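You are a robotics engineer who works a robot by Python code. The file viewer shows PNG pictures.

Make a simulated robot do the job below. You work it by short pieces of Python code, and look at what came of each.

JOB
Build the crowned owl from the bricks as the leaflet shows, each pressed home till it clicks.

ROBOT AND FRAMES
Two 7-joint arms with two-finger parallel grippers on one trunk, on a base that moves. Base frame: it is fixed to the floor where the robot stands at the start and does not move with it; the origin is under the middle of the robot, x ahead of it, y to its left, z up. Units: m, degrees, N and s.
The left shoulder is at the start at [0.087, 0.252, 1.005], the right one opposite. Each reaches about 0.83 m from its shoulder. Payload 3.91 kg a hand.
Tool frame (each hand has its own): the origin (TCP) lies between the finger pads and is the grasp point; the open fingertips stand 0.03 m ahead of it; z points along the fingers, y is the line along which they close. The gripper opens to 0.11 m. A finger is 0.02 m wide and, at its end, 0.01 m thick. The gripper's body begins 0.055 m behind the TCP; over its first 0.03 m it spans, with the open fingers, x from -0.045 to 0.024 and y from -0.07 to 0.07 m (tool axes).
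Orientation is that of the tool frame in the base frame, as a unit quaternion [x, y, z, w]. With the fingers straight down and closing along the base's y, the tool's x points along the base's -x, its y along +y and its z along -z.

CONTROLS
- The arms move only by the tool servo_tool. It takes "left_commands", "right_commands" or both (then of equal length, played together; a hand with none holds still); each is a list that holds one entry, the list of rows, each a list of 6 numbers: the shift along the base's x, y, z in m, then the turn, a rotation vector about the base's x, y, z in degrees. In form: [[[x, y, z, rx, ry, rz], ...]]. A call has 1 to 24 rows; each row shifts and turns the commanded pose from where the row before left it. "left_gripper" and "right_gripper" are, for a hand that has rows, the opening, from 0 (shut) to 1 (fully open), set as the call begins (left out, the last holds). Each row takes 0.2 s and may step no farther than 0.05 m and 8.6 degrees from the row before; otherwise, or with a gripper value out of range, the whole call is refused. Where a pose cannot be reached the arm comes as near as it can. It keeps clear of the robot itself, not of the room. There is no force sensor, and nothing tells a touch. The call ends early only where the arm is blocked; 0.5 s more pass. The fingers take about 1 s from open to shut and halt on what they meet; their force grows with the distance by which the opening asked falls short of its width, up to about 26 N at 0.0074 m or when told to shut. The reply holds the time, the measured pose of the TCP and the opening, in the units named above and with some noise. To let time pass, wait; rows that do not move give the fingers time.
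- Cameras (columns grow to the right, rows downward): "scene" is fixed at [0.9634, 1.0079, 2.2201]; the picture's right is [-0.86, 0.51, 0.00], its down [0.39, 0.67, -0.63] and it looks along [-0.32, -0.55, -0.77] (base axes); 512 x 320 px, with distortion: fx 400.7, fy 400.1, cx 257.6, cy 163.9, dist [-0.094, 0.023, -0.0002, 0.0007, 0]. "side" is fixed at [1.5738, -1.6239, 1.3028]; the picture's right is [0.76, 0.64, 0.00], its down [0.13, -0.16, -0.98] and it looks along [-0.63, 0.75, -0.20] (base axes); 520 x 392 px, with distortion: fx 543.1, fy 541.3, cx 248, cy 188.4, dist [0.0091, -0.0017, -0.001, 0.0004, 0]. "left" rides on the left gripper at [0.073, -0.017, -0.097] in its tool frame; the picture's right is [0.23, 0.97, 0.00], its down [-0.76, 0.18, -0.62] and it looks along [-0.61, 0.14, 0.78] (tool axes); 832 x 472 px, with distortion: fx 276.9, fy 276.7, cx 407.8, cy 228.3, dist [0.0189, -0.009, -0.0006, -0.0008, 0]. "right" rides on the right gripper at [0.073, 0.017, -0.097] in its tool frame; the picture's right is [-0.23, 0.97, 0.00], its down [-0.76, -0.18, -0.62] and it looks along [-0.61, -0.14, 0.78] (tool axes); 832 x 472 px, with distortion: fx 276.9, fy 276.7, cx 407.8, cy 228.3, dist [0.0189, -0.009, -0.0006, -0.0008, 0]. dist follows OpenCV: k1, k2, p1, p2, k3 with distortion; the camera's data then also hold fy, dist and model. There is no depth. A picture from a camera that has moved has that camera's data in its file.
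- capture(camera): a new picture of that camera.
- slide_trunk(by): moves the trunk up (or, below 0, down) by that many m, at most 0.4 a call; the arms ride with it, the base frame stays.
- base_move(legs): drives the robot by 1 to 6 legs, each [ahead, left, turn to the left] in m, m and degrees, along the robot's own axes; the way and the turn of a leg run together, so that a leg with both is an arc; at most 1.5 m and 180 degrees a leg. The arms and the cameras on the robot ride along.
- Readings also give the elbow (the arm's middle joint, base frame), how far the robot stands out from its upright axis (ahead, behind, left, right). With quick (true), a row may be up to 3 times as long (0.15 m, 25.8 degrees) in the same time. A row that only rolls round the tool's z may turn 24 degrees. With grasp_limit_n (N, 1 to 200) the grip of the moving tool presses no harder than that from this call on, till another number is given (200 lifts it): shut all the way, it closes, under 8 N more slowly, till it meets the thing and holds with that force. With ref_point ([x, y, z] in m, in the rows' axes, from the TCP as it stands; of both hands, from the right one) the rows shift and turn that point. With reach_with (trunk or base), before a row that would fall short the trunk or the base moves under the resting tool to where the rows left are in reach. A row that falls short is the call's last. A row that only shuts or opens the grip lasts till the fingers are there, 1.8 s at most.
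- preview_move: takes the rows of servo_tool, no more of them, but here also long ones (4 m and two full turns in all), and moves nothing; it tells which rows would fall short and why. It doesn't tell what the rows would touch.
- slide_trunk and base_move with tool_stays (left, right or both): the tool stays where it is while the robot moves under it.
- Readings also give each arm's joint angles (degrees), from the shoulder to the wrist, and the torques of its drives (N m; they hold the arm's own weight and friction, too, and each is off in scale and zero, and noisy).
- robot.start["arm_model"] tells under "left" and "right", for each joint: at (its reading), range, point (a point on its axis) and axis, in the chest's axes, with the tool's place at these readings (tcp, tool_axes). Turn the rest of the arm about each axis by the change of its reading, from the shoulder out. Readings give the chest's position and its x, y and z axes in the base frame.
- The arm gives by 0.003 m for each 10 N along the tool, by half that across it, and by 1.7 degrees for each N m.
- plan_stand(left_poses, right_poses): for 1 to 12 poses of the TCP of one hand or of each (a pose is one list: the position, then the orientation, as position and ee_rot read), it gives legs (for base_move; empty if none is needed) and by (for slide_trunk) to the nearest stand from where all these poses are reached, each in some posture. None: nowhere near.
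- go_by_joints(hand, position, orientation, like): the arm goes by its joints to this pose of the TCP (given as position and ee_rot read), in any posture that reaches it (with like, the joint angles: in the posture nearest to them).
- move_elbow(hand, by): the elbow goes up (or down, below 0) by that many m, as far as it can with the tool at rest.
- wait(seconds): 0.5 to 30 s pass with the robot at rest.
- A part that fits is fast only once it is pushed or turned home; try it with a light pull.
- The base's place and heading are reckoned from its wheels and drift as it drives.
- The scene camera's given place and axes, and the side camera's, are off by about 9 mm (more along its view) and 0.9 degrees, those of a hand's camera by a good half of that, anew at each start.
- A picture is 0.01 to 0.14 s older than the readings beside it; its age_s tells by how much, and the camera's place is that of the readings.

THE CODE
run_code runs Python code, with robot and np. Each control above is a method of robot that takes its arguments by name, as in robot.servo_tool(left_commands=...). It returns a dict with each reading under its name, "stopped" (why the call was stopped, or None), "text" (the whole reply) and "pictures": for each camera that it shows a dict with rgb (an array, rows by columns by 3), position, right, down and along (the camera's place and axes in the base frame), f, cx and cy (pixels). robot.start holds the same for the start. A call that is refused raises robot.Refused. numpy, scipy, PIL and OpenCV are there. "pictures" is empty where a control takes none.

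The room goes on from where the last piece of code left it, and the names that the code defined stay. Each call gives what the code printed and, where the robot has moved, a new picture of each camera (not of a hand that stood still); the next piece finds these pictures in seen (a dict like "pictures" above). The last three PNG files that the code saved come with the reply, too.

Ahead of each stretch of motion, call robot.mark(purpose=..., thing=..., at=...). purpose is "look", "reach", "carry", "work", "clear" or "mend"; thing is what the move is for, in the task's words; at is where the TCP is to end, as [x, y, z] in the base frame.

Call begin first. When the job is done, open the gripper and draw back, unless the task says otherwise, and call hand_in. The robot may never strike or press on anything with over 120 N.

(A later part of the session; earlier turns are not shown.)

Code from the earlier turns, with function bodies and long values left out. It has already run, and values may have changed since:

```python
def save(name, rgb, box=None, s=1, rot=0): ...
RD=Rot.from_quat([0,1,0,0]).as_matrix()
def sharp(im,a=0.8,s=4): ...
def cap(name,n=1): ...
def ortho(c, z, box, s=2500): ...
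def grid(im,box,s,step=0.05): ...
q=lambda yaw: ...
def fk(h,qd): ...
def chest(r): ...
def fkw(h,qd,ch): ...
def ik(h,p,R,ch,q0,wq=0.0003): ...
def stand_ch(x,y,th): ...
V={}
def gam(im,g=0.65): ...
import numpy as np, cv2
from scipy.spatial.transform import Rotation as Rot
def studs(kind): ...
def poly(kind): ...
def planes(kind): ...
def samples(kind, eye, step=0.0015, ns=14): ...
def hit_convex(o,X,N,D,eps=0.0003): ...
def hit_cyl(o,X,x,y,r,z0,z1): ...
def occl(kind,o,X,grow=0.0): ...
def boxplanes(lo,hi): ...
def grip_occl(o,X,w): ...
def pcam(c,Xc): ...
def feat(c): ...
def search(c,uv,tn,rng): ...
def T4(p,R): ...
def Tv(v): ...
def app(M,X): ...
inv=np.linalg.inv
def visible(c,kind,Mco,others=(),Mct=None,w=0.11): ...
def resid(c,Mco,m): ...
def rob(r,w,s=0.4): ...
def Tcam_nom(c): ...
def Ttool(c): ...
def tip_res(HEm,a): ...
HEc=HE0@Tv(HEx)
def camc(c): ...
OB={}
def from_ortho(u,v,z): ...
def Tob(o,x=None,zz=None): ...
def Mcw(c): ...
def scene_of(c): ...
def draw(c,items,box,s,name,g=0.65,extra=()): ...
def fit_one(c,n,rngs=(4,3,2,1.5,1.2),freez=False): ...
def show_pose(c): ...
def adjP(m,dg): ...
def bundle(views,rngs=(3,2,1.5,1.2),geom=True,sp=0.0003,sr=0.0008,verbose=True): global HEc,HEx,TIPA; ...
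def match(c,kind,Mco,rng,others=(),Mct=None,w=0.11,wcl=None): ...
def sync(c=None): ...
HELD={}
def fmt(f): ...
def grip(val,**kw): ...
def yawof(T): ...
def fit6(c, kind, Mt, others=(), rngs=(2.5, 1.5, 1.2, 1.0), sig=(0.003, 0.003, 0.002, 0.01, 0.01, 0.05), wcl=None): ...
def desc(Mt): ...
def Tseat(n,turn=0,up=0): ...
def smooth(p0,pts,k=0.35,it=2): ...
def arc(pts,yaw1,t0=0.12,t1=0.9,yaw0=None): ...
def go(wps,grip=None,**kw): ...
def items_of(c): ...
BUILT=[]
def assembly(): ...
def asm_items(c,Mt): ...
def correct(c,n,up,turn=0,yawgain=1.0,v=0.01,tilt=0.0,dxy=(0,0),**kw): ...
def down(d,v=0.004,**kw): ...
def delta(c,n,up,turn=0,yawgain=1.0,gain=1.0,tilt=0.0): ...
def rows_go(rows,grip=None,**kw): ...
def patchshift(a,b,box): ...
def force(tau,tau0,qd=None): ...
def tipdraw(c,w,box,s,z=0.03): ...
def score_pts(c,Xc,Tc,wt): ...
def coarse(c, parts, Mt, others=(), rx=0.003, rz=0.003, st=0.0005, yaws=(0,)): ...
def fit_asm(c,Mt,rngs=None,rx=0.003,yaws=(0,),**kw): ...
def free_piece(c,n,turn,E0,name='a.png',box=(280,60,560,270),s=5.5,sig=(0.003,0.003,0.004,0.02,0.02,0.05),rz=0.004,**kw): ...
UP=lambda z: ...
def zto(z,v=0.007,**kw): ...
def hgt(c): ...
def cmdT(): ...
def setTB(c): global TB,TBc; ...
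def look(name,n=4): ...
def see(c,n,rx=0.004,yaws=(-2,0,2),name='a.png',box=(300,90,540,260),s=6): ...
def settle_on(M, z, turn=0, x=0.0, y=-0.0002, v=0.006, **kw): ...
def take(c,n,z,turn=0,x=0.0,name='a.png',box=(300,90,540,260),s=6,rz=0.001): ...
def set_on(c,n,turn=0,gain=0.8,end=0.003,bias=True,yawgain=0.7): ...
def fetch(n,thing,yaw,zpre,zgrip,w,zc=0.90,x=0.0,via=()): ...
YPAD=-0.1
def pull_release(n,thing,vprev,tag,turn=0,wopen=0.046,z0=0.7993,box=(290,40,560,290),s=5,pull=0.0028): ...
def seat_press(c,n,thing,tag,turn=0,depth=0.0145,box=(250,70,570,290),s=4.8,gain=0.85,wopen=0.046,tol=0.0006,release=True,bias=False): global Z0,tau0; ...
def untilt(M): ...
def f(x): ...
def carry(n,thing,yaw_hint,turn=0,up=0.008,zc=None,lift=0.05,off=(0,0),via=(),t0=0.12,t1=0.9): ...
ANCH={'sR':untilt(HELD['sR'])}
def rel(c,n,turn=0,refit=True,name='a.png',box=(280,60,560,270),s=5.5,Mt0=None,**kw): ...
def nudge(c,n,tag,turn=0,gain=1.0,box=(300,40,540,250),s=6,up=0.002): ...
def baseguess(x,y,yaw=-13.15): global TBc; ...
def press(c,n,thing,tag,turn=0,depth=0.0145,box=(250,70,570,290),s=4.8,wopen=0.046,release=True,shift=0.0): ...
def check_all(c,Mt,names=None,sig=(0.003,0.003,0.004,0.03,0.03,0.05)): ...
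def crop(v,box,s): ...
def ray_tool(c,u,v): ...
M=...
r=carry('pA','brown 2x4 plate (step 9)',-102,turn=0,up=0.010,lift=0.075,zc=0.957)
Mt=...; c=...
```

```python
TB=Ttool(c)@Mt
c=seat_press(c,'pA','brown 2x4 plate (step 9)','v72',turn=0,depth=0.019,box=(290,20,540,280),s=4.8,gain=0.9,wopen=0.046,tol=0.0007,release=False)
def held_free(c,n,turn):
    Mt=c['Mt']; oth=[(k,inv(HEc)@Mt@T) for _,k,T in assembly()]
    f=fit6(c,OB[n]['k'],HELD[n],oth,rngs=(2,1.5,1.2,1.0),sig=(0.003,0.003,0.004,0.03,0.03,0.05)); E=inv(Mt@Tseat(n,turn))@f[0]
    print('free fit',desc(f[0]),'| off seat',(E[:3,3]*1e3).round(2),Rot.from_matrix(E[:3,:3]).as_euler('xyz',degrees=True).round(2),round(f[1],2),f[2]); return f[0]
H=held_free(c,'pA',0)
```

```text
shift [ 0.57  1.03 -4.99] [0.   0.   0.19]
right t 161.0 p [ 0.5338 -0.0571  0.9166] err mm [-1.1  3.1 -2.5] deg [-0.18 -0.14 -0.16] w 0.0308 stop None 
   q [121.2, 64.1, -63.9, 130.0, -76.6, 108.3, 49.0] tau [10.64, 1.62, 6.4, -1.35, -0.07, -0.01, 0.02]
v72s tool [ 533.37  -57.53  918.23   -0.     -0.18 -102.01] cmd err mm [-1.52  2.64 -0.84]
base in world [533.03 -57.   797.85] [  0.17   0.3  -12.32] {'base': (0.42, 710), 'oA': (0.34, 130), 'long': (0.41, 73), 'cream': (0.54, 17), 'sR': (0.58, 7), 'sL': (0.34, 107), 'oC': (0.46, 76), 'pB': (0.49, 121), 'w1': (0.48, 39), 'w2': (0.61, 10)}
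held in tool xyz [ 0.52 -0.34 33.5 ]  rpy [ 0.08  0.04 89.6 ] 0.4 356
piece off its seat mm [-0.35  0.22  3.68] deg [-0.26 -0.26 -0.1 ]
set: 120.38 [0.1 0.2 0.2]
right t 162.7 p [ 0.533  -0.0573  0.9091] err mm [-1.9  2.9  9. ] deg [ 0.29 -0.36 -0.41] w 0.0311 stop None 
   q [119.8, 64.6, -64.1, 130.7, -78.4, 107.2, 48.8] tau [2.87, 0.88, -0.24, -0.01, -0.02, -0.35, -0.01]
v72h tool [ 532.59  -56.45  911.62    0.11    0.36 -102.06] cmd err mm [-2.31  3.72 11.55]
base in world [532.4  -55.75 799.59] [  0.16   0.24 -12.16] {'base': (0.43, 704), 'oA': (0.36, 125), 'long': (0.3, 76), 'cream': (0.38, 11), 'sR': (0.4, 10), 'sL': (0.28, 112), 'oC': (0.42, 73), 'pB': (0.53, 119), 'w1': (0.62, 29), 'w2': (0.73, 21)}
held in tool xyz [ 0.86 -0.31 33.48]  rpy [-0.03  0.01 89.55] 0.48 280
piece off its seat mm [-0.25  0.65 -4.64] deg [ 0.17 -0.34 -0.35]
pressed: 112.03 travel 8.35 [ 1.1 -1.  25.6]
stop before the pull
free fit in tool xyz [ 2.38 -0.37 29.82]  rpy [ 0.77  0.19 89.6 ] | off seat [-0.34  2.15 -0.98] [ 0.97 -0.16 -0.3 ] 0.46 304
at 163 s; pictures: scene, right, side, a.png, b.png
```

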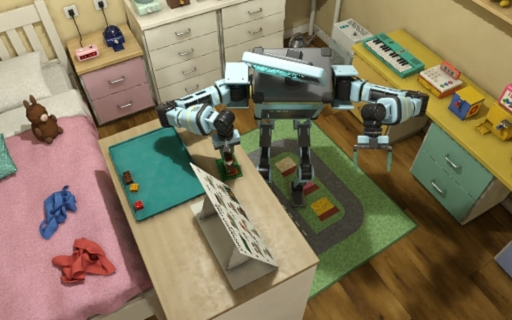

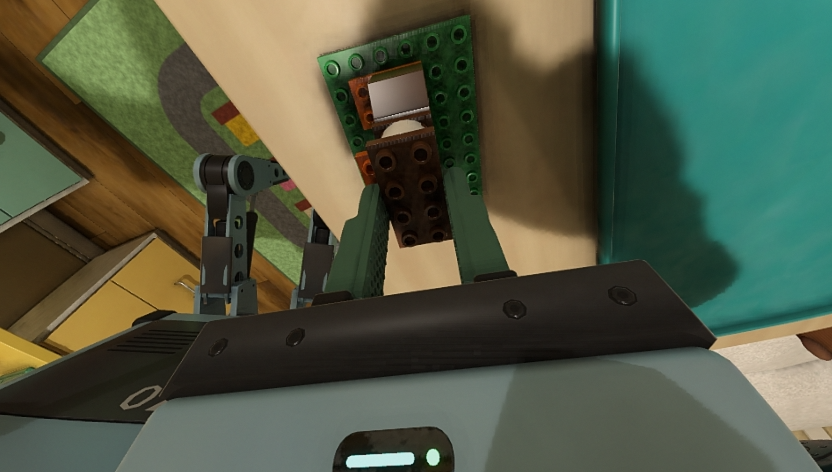

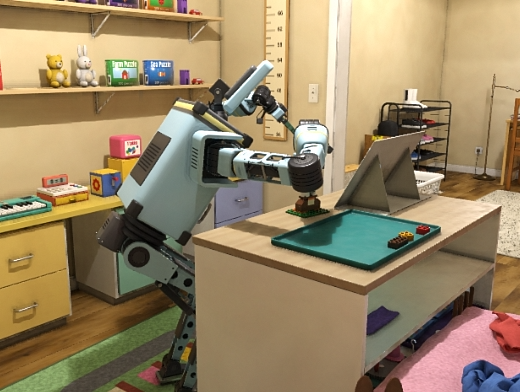

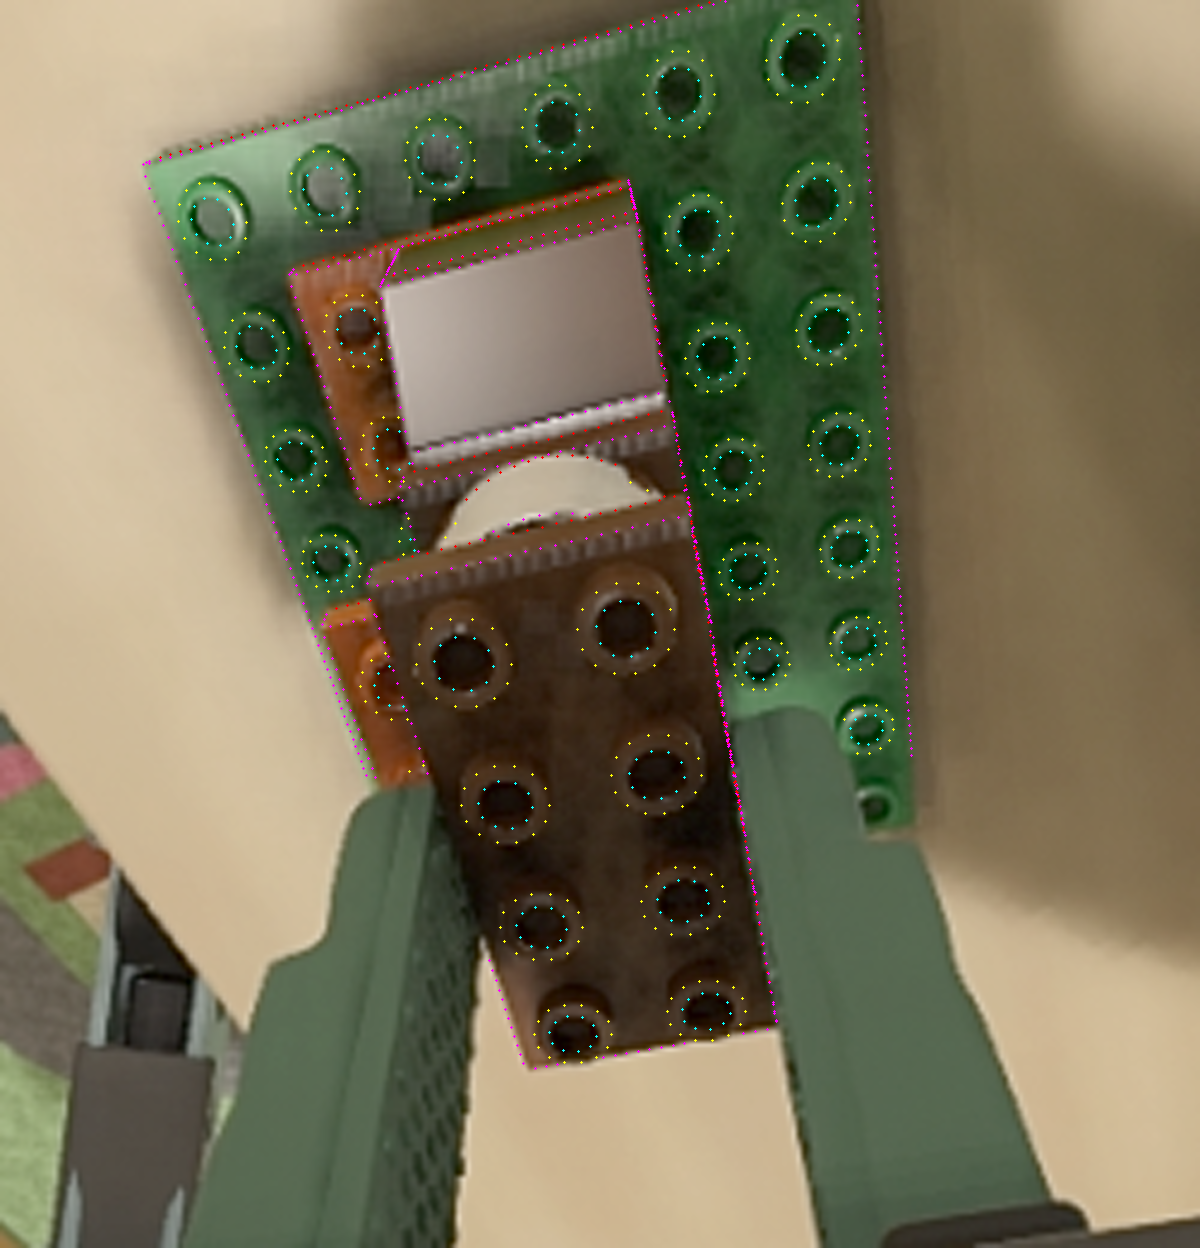

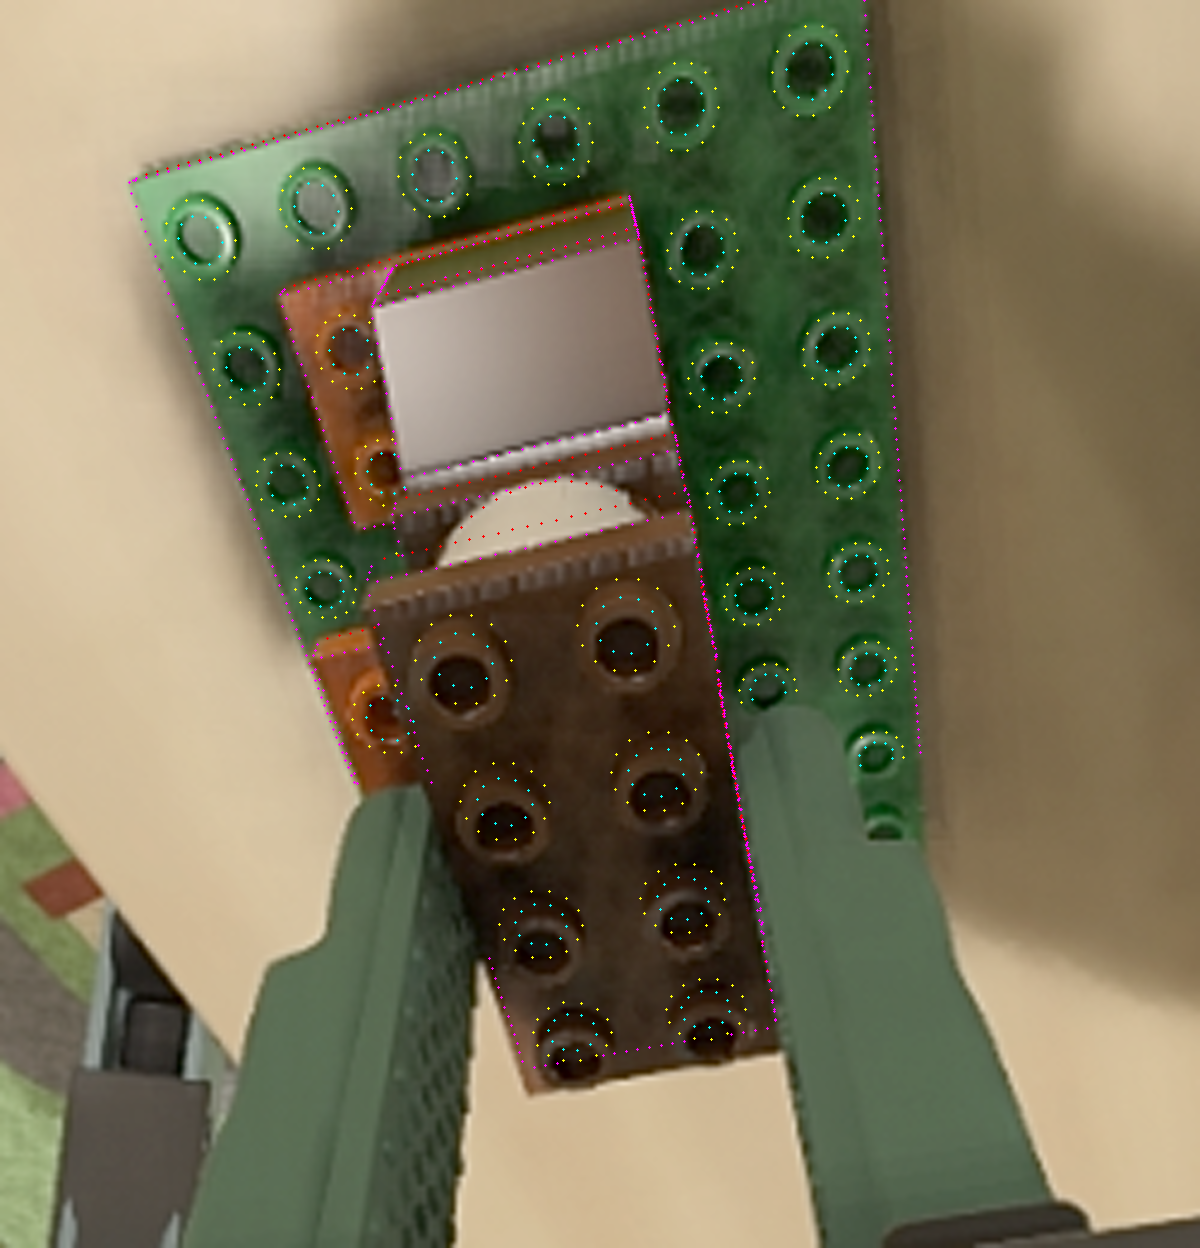

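```python
c=look('v73',n=8); Hs=HELD['pA']; HELD['pA']=V['v72h']['Mt']@Tseat('pA',0)
Mt,info=fit_asm(c,V['v72h']['Mt']); c['Mt']=Mt; print(hgt(c),info)
oth=[(k,inv(HEc)@Mt@T) for _,k,T in assembly()]
for up in (0,0.001,0.002,0.004):
    f=fit6(c,OB['pA']['k'],Mt@Tseat('pA',0,up),oth,rngs=(2.5,2,1.5,1.2,1.0),sig=(0.003,0.003,0.004,0.03,0.03,0.05)); E=inv(Mt@Tseat('pA',0))@f[0]
    print(up,'free fit',desc(f[0]),'| off seat',(E[:3,3]*1e3).round(2),Rot.from_matrix(E[:3,:3]).as_euler('xyz',degrees=True).round(2),round(f[1],2),f[2])
    if up==0: f0=f
HELD['pA']=Mt@Tseat('pA',0); draw(c,asm_items(c,Mt),(345,95,475,255),8,'a.png')
HELD['pA']=f0[0]; draw(c,asm_items(c,Mt),(345,95,475,255),8,'b.png')
cs=cap('side',8); save('c.png',cs['rgb'],(270,165,350,225),14)
```

```text
v73 tool [ 532.59  -56.45  911.62    0.11    0.36 -102.06] cmd err mm [-2.31  3.72 11.55]
112.02 {'base': (0.43, 705), 'oA': (0.39, 128), 'long': (0.32, 79), 'sL': (0.28, 113), 'oC': (0.38, 37), 'pB': (0.52, 60), 'w1': (0.52, 21)}
0 free fit in tool xyz [ 0.26 -0.35 29.23]  rpy [-0.23  0.45 89.65] | off seat [-0.27  0.02 -0.41] [-0.01  0.15 -0.28] 0.39 362
0.001 free fit in tool xyz [ 0.28 -0.35 29.2 ]  rpy [-0.18  0.44 89.65] | off seat [-0.27  0.03 -0.38] [ 0.03  0.14 -0.28] 0.39 362
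0.002 free fit in tool xyz [ 0.29 -0.35 29.18]  rpy [-0.17  0.44 89.64] | off seat [-0.27  0.05 -0.35] [ 0.04  0.14 -0.29] 0.39 363
0.004 free fit in tool xyz [-1.79 -0.38 29.63]  rpy [-0.    0.54 89.7 ] | off seat [-0.3  -2.03 -0.81] [ 0.21  0.24 -0.23] 0.45 302
at 163 s; pictures: a.png, b.png, c.png
```

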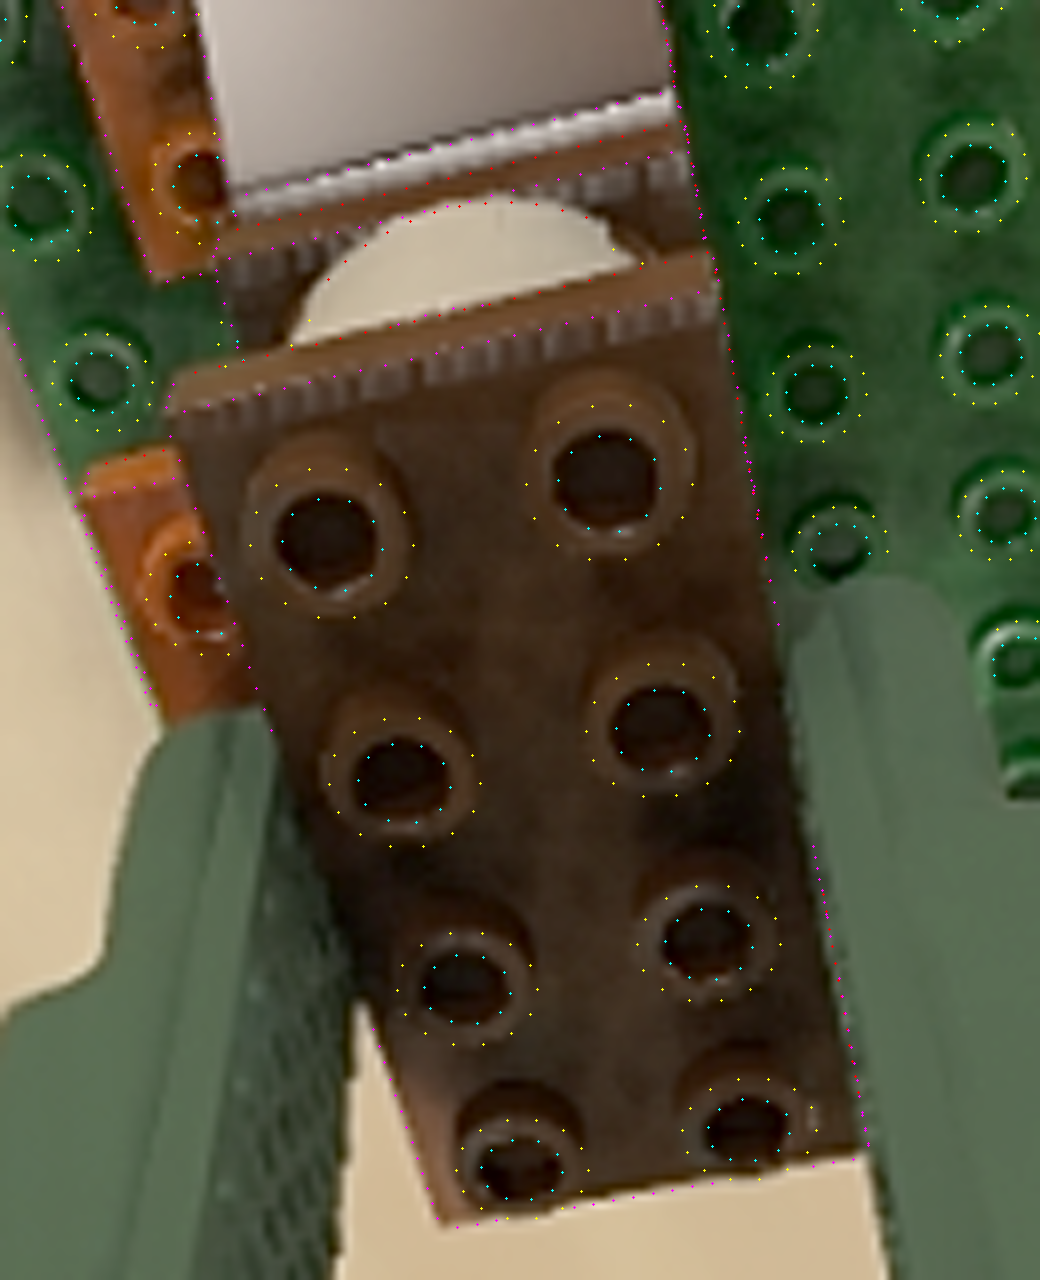

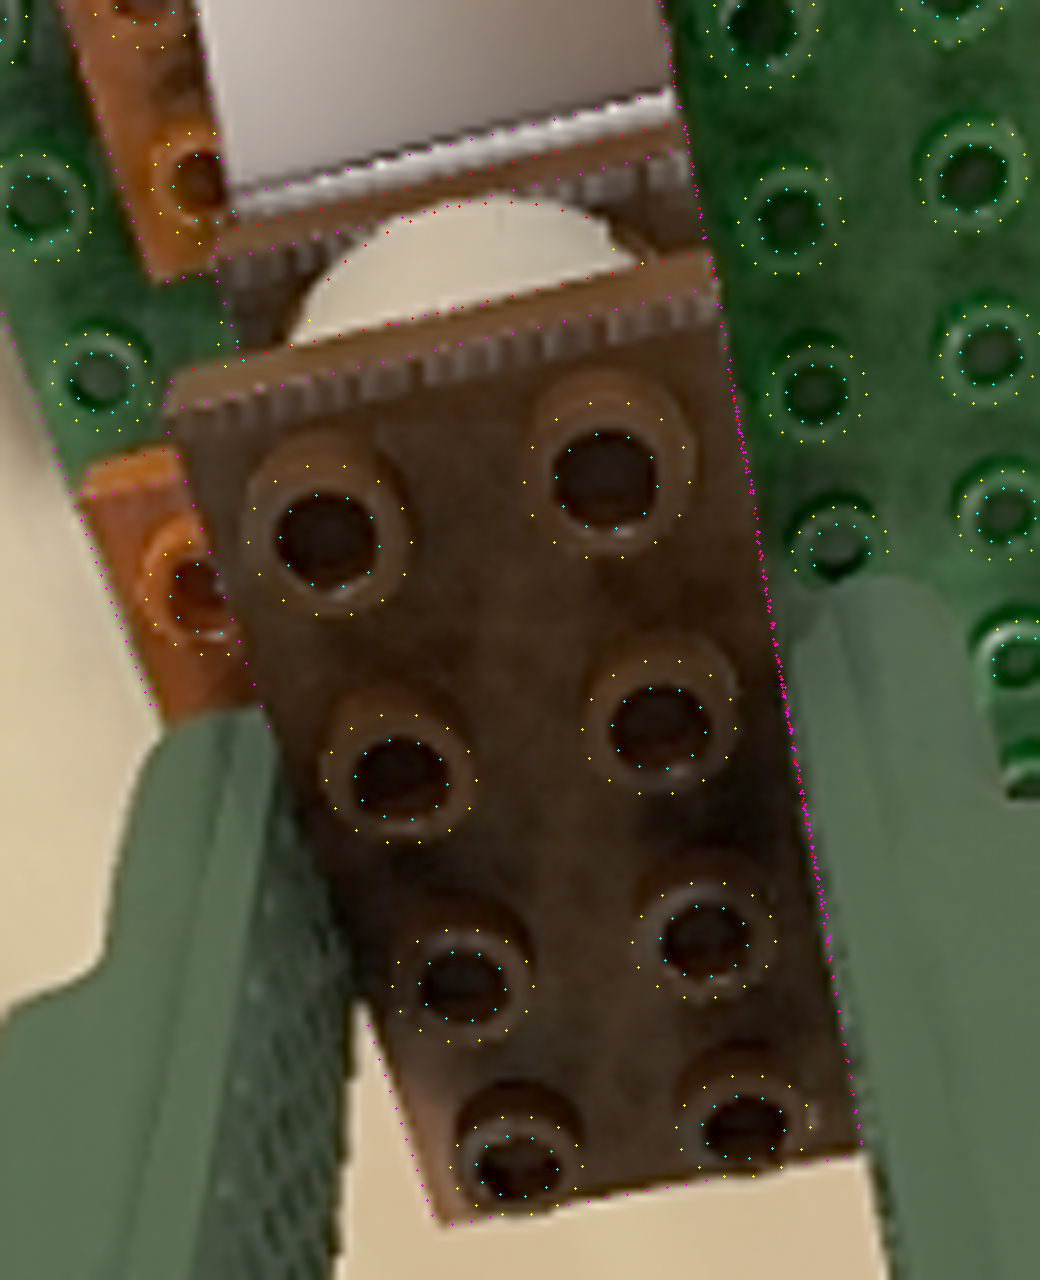

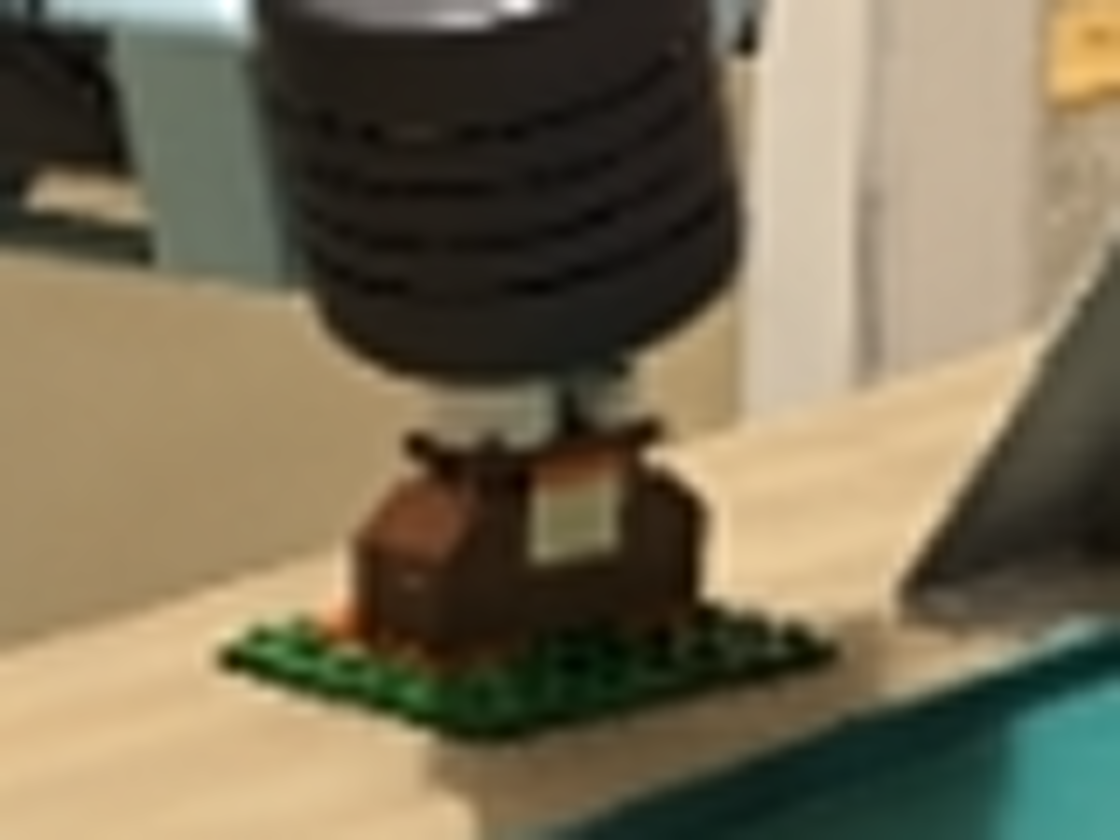

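```python
ANCH['pA']=f0[0]; HELD['pA']=f0[0]
c=pull_release('pA','brown 2x4 plate (step 9)',c,'v74',0,0.046,Z0,(290,20,540,280),4.8)
print(BUILT)
```

```text
right t 163.6 p [ 0.5322 -0.0569  0.9117] err mm [-2.7  3.3 -2. ] deg [-0.18 -0.14 -0.16] w 0.0307 stop None 
   q [120.0, 64.3, -63.9, 130.3, -77.6, 107.8, 48.9] tau [11.64, 0.8, 6.89, -1.94, 0.05, 0.14, 0.02]
v74p tool [ 532.61  -56.34  913.06   -0.03   -0.2  -102.02] cmd err mm [-2.29  3.83 -0.61]
base in world [532.07 -56.34 801.12] [  0.01   0.33 -12.14] {'base': (0.41, 700), 'oA': (0.36, 128), 'long': (0.29, 76), 'cream': (0.35, 11), 'sR': (0.4, 10), 'sL': (0.28, 110), 'oC': (0.5, 64), 'pB': (0.58, 89), 'w1': (0.65, 28)}
held in tool xyz [ 0.15 -0.39 29.21]  rpy [-0.28  0.47 89.55] 0.39 357
piece off its seat mm [-0.37  0.18 -0.46] deg [-0.48  0.17 -0.33]
pull: tool over base 111.94 was 112.02 [-0.1  0.7 -3.2]
right t 164.0 p [ 0.5333 -0.0573  0.91  ] err mm [-1.6  2.9 -0.9] deg [-0.18 -0.14 -0.16] w 0.0307 stop None 
   q [119.8, 64.4, -64.0, 130.4, -77.9, 107.6, 48.9] tau [11.05, 1.99, 6.48, -1.43, -0.08, 0.01, 0.01]
right t 164.5 p [ 0.5332 -0.0574  0.9101] err mm [-1.7  2.8 -0.8] deg [-0.09 -0.07 -0.08] w 0.0458 stop None 
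   q [119.8, 64.4, -63.9, 130.5, -77.9, 107.6, 48.9] tau [11.04, 1.22, 6.63, -1.75, 0.01, 0.09, 0.0]
v74r tool [ 533.64  -57.27  910.69    0.02    0.   -101.96] cmd err mm [-1.26  2.9  -0.18]
base in world [533.32 -56.8  798.4 ] [  0.21   0.26 -12.05] {'base': (0.41, 764), 'oA': (0.37, 124), 'long': (0.29, 78), 'cream': (0.44, 22), 'sR': (0.24, 12), 'sL': (0.28, 117), 'oC': (0.44, 94), 'pB': (0.41, 119), 'w1': (0.53, 31), 'w2': (0.44, 19)}
piece in tool xyz [ 0.2  -0.32 29.4 ]  rpy [-0.05  0.16 89.79] | off its seat mm [-0.28  0.12 -0.31] deg [-0.25 -0.12 -0.12] 0.33 377
112.29
TB [ 0.5333 -0.0568  0.7988] -12.05 in cmd frame [ 0.5345 -0.0597  0.7986] -11.86
[('oA', 0), ('oB', 0), ('long', 0), ('cream', 0), ('sR', 0), ('sL', 0), ('oC', 0), ('pB', 0), ('w1', 0), ('w2', 90), ('pA', 0)]
at 165 s; pictures: scene, right, side, a.png
```

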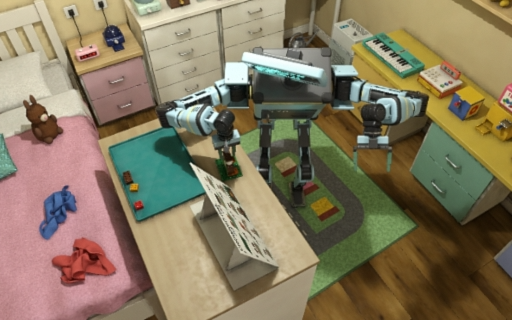

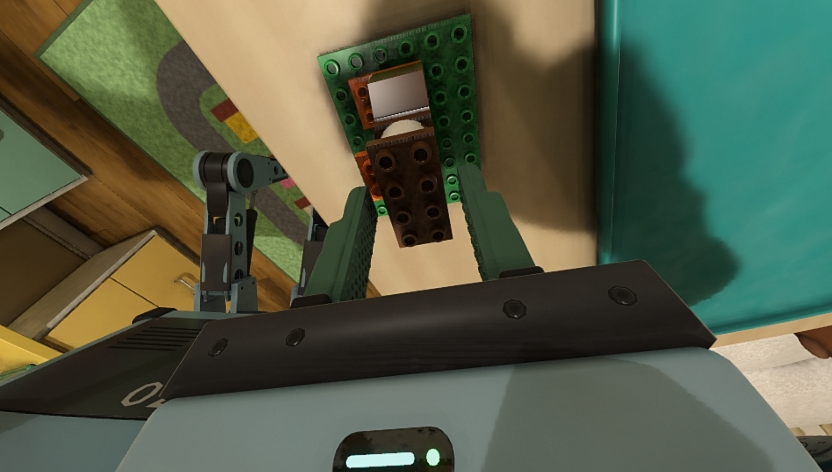

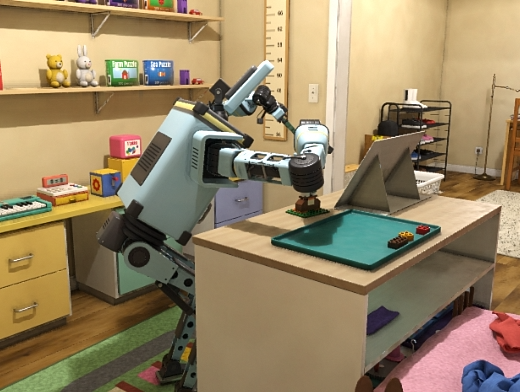

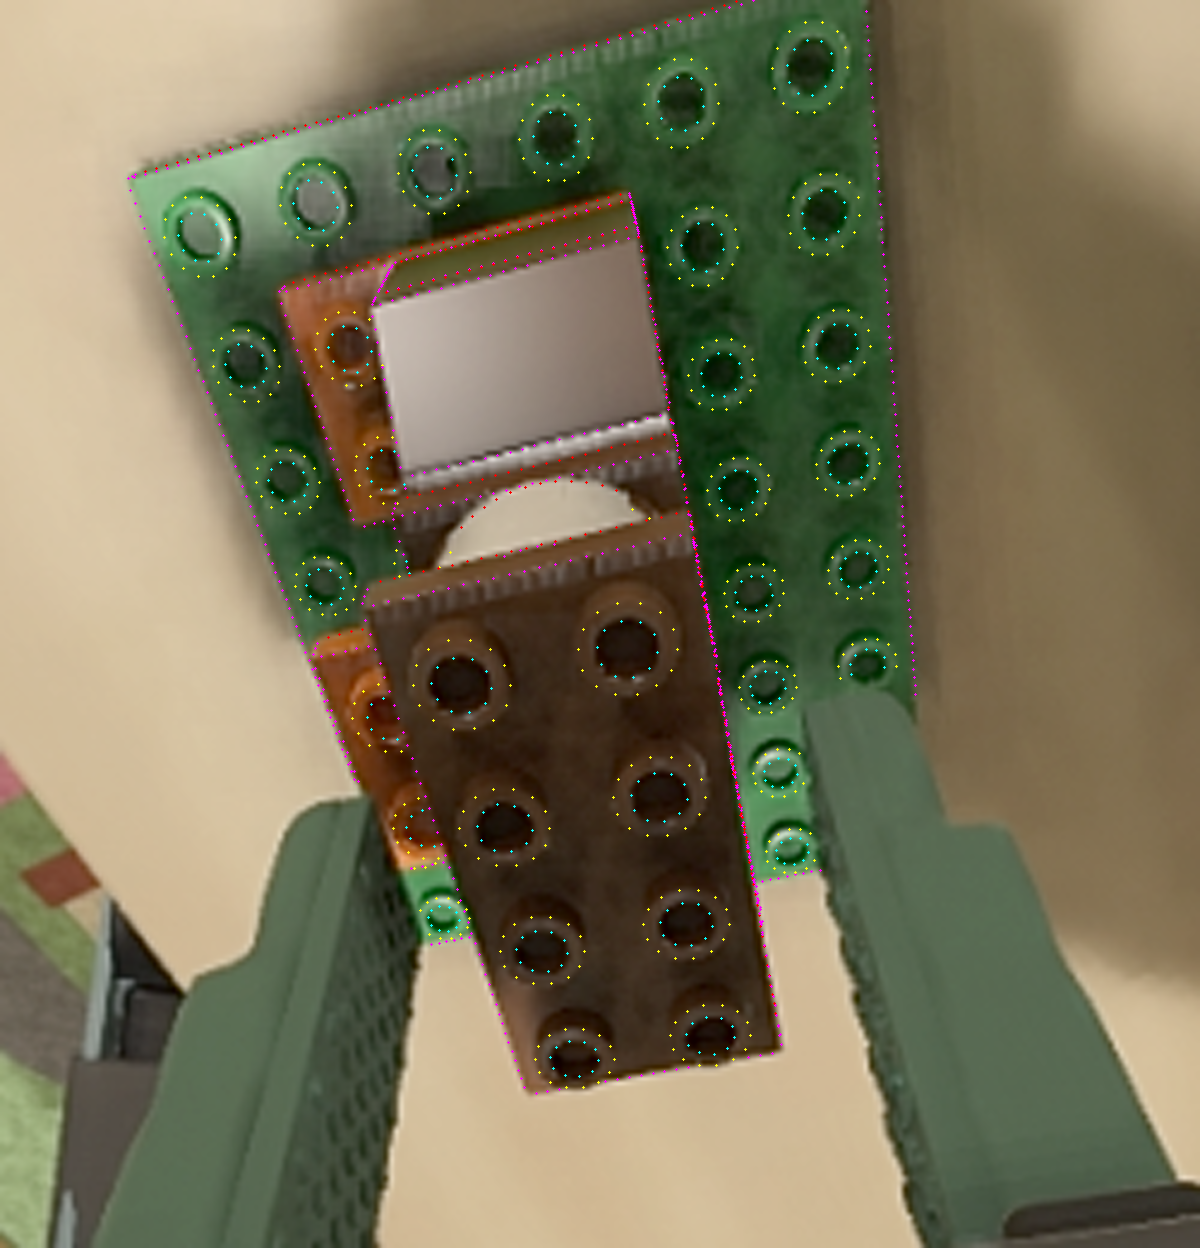

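```python
o=OB['yel']['x'].copy()
for t in ('v57','v58'):
    see(V[t],'yel',rx=0.006,name=None)
print(o,OB['yel']['x'])
OB['yel']['x']=np.array([0.9467+0.001,-0.1587-0.002,np.radians(-25.6)])
r=fetch('yel','yellow 2x2 brick (crown)',-115.6,0.868,0.845,0.046,zc=0.965,via=[[0.70,-0.13,0.962]])
if r is not None:
    c=look('v75'); OB['yel']['x']=o
    M=see(c,'yel',rx=0.006,box=(280,70,560,280),s=5)
```

```text
yel in tool xyz [-77.2  183.48  46.68]  rpy [  0.    -0.06 -17.14] 0.21 85 | world [ 945.9 -157.6  806. ] -26.57
yel in tool xyz [-76.58 178.94  32.94]  rpy [  0.16  -0.16 -17.06] 0.19 40 | world [ 943.2 -159.2  805.9] -26.51
[ 0.9467 -0.1587 -0.446 ] [ 0.9432 -0.1592 -0.4627]
right t 168.0 p [ 0.9458 -0.1571  0.8673] err mm [-1.9  3.6 -0.7] deg [0.   0.   0.12] w 0.0458 stop None 
   q [124.5, 66.0, -73.9, 43.9, -101.3, 100.2, -28.1] tau [12.89, 1.2, 5.38, 1.05, 0.1, -0.03, 0.04]
v75 tool [ 945.67 -157.34  868.75   -0.27   -0.05 -115.48] cmd err mm [-2.03  3.36  0.75]
yel in tool xyz [-0.85 -2.78 62.63]  rpy [ 0.04 -0.26 89.09] 0.26 252 | world [ 942.5 -156.8  806.1] -26.39
at 168 s; pictures: scene, right, side, a.png
```

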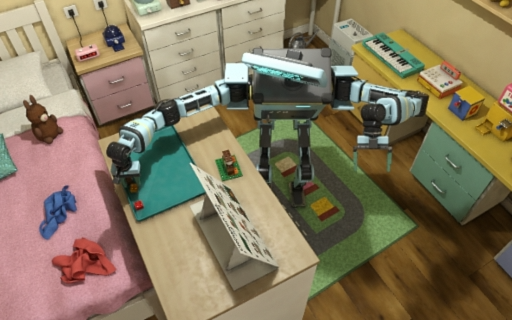

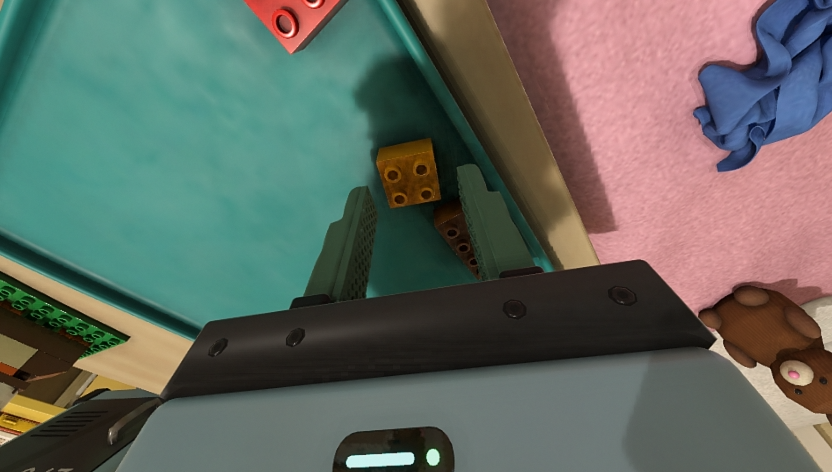

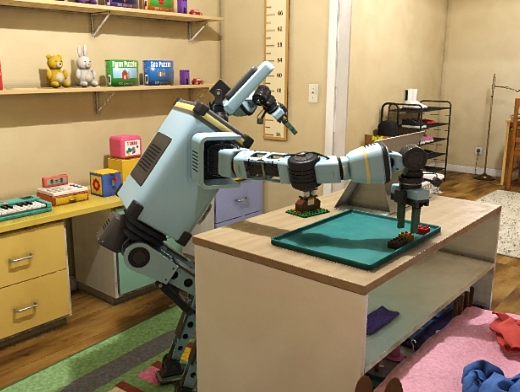

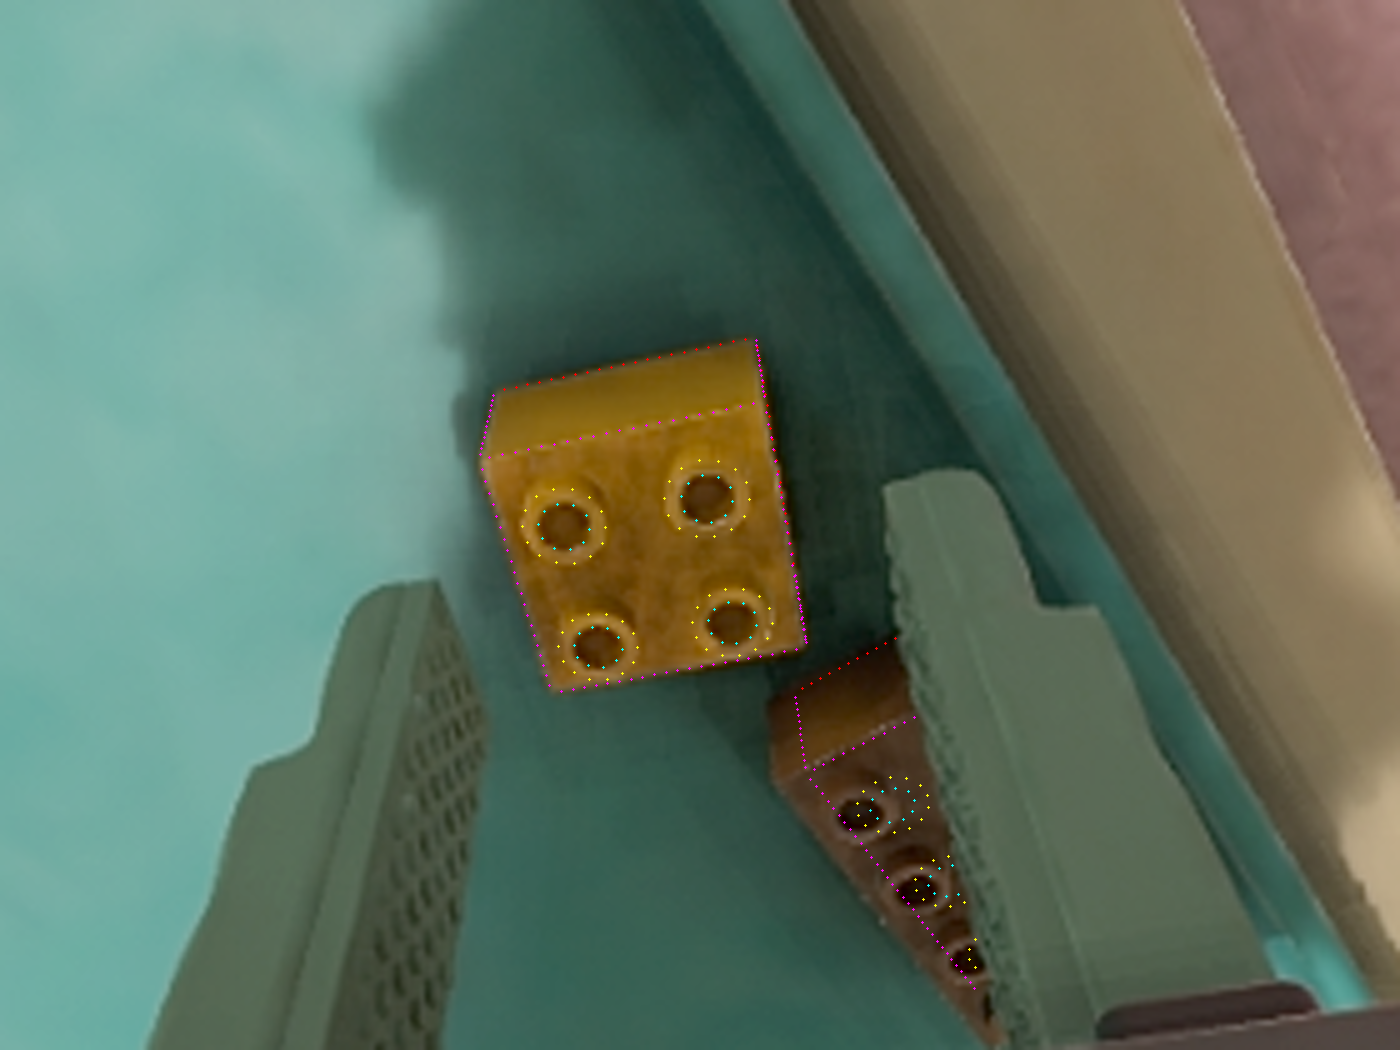

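```python
def at(X,Y,h):
    o,d=ray_tool(c,280+X/5-0.5,70+Y/5-0.5); return ((o+d*((M[2,3]-h*1e-3-o[2])/d[2])-M[:3,3])[:2]*1e3).round(1)
print('rim foot',[at(X,Y,0) for X,Y in [(740,140),(830,270),(920,400)]])
print('rim inner top',[at(X,Y,11) for X,Y in [(705,5),(830,190),(900,310),(960,420),(1060,580)]])
print('decoy top edge',[at(X,Y,19.2) for X,Y in [(778,785),(910,715)]])
```

```text
rim foot [array([36.9, 18.3]), array([21.2, 25.7]), array([ 3.5, 34. ])]
rim inner top [array([52. , 17.2]), array([32.9, 26.3]), array([19.1, 31.8]), array([ 5.2, 37. ]), array([-18.3,  47.1])]
decoy top edge [array([-35.6,   8.6]), array([-28.4,  26.5])]
at 168 s; pictures: none, as the robot has not moved
```

```python
r=settle_on(M,0.0405,turn=90,x=0.001,y=0.0,grip=0.0405/0.11)
r=grip(0)
c=look('v76'); take(c,'yel',0.0405,turn=90,x=0.001,box=(320,110,520,260),s=6.5)
```

```text
step [ -3.32  -0.46 -22.13] -0.81
right t 169.2 p [ 0.9437 -0.1597  0.8454] err mm [-0.7  1.5 -0.5] deg [0.1  0.06 0.01] w 0.0408 stop None 
   q [121.0, 67.2, -73.7, 46.5, -99.7, 97.6, -25.6] tau [12.93, 2.35, 5.44, 0.58, 0.03, -0.01, 0.0]
right t 169.8 p [ 0.9437 -0.1598  0.8454] err mm [-0.7  1.4 -0.5] deg [0.1  0.06 0.01] w 0.0307 stop None 
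   q [121.0, 67.2, -73.7, 46.5, -99.6, 97.6, -25.6] tau [13.02, 1.81, 5.37, 0.71, 0.01, 0.07, -0.01]
v76 tool [ 943.84 -157.31  846.32   -0.09    0.01 -116.52] cmd err mm [-0.54  3.86  0.45]
held yel in tool xyz [-0.53 -0.53 41.58]  rpy [ 0.1   0.05 89.  ] 0.42 214
at 170 s; pictures: scene, right, side, a.png
```

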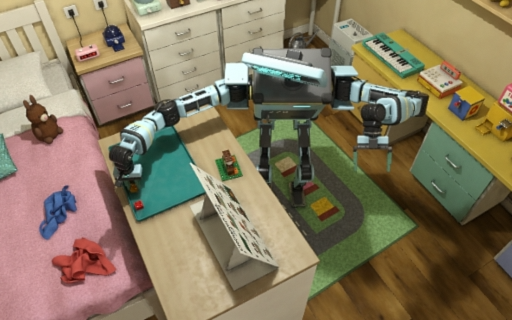

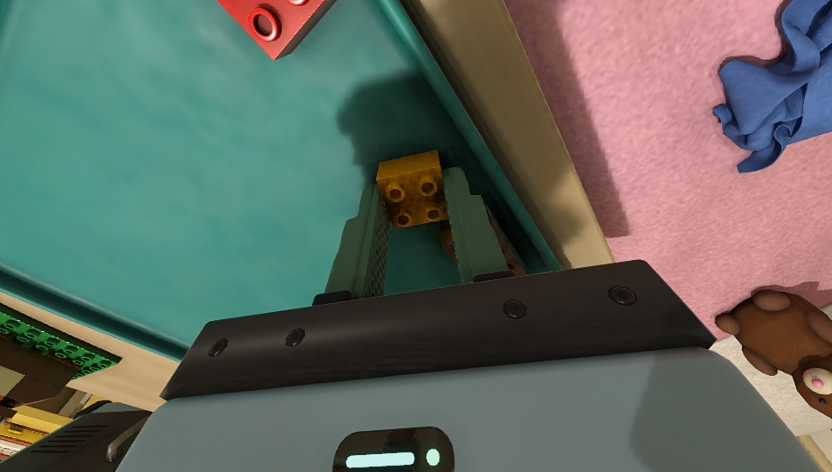

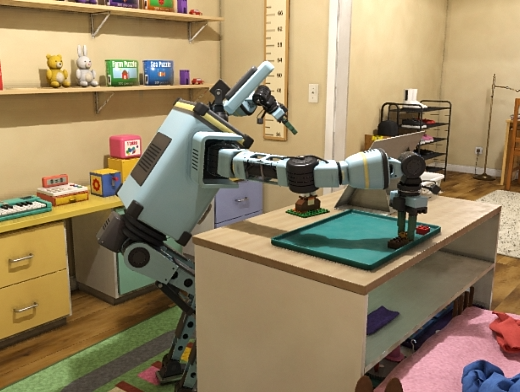

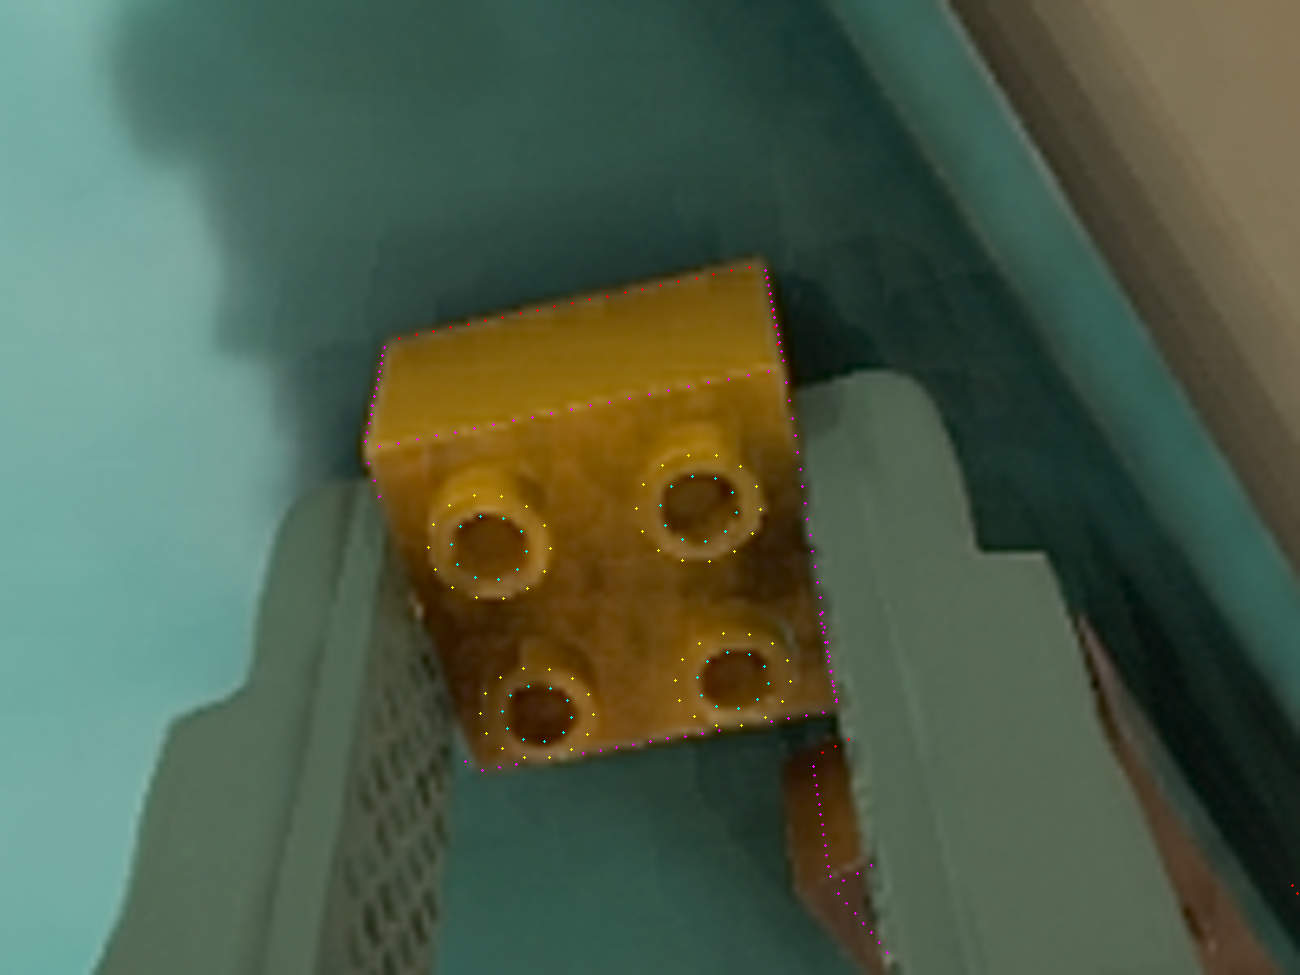

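```python
c=look('v76b',n=8); c['obs']=[]
best=None
for z in (0.0395,0.0405,0.0415):
  for x in (-0.0005,0.0005):
    M0=T4([x,-0.0002,z],RD.T@Rot.from_euler('z',90+YPAD,degrees=True).as_matrix())
    f=fit6(c,OB['yel']['k'],M0,(),rngs=(2,1.5,1.2,1.0),sig=(0.003,0.003,0.002,0.008,0.008,0.02)); print(desc(f[0]),round(f[1],3),f[2])
    if best is None or f[1]<best[1]: best=f
HELD['yel']=best[0]; draw(c,items_of(c),(360,135,470,240),10,'b.png')
baseguess(0.5338,-0.0592,-11.95)
r=carry('yel','yellow 2x2 brick (crown)',-102,turn=0,up=0.010,lift=0.075,zc=0.970,via=[[0.69,-0.125,0.962]])
if r is not None:
    c=look('v77'); Mt=rel(c,'yel',0,box=(290,10,540,260),s=5,rx=0.005); print(hgt(c)); H=held_free(c,'yel',0)
```

```text
v76b tool [ 943.84 -157.31  846.32   -0.09    0.01 -116.52] cmd err mm [-0.54  3.86  0.45]
in tool xyz [-0.05 -0.17 40.89]  rpy [ 0.09 -0.05 90.15] 0.393 191
in tool xyz [-0.02 -0.18 40.83]  rpy [ 0.06 -0.05 90.11] 0.404 191
in tool xyz [-0.09 -0.18 40.94]  rpy [ 0.08 -0.05 90.15] 0.386 191
in tool xyz [-0.05 -0.19 40.89]  rpy [ 0.05 -0.05 90.08] 0.4 191
in tool xyz [-0.17 -0.21 41.07]  rpy [ 0.1  -0.06 90.06] 0.389 191
in tool xyz [-0.06 -0.18 40.93]  rpy [ 0.   -0.05 90.14] 0.393 192
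to [ 0.534  -0.0591  0.9399] -102.1 over 0.97
right t 173.0 p [ 0.5329 -0.0571  0.9373] err mm [-1.1  2.  -2.6] deg [-0.09 -0.07 -0.15] w 0.0307 stop None 
   q [129.7, 64.0, -69.3, 128.5, -72.8, 107.8, 49.2] tau [11.06, 0.11, 6.63, -2.0, -0.05, -0.04, -0.04]
v77 tool [ 532.73  -56.23  940.3     0.12    0.05 -102.11] cmd err mm [-1.27  2.91  0.36]
base in world [533.39 -56.32 799.66] [ -0.     0.11 -12.06] {'base': (0.41, 776), 'oA': (0.38, 129), 'long': (0.28, 64), 'sL': (0.33, 101), 'oC': (0.32, 56), 'pB': (0.45, 62), 'w1': (0.5, 23), 'pA': (0.38, 154)}
held in tool xyz [ 0.06 -0.23 40.98]  rpy [ 0.18 -0.02 90.29] 0.43 192
piece off its seat mm [-1.    0.03 10.05] deg [ 0.24 -0.25  0.24]
140.64
free fit in tool xyz [ 0.01 -0.25 41.41]  rpy [ 1.14 -0.17 90.18] | off seat [-1.02 -0.01  9.63] [ 1.2  -0.39  0.13] 0.4 213
at 173 s; pictures: scene, right, side, b.png, a.png
```

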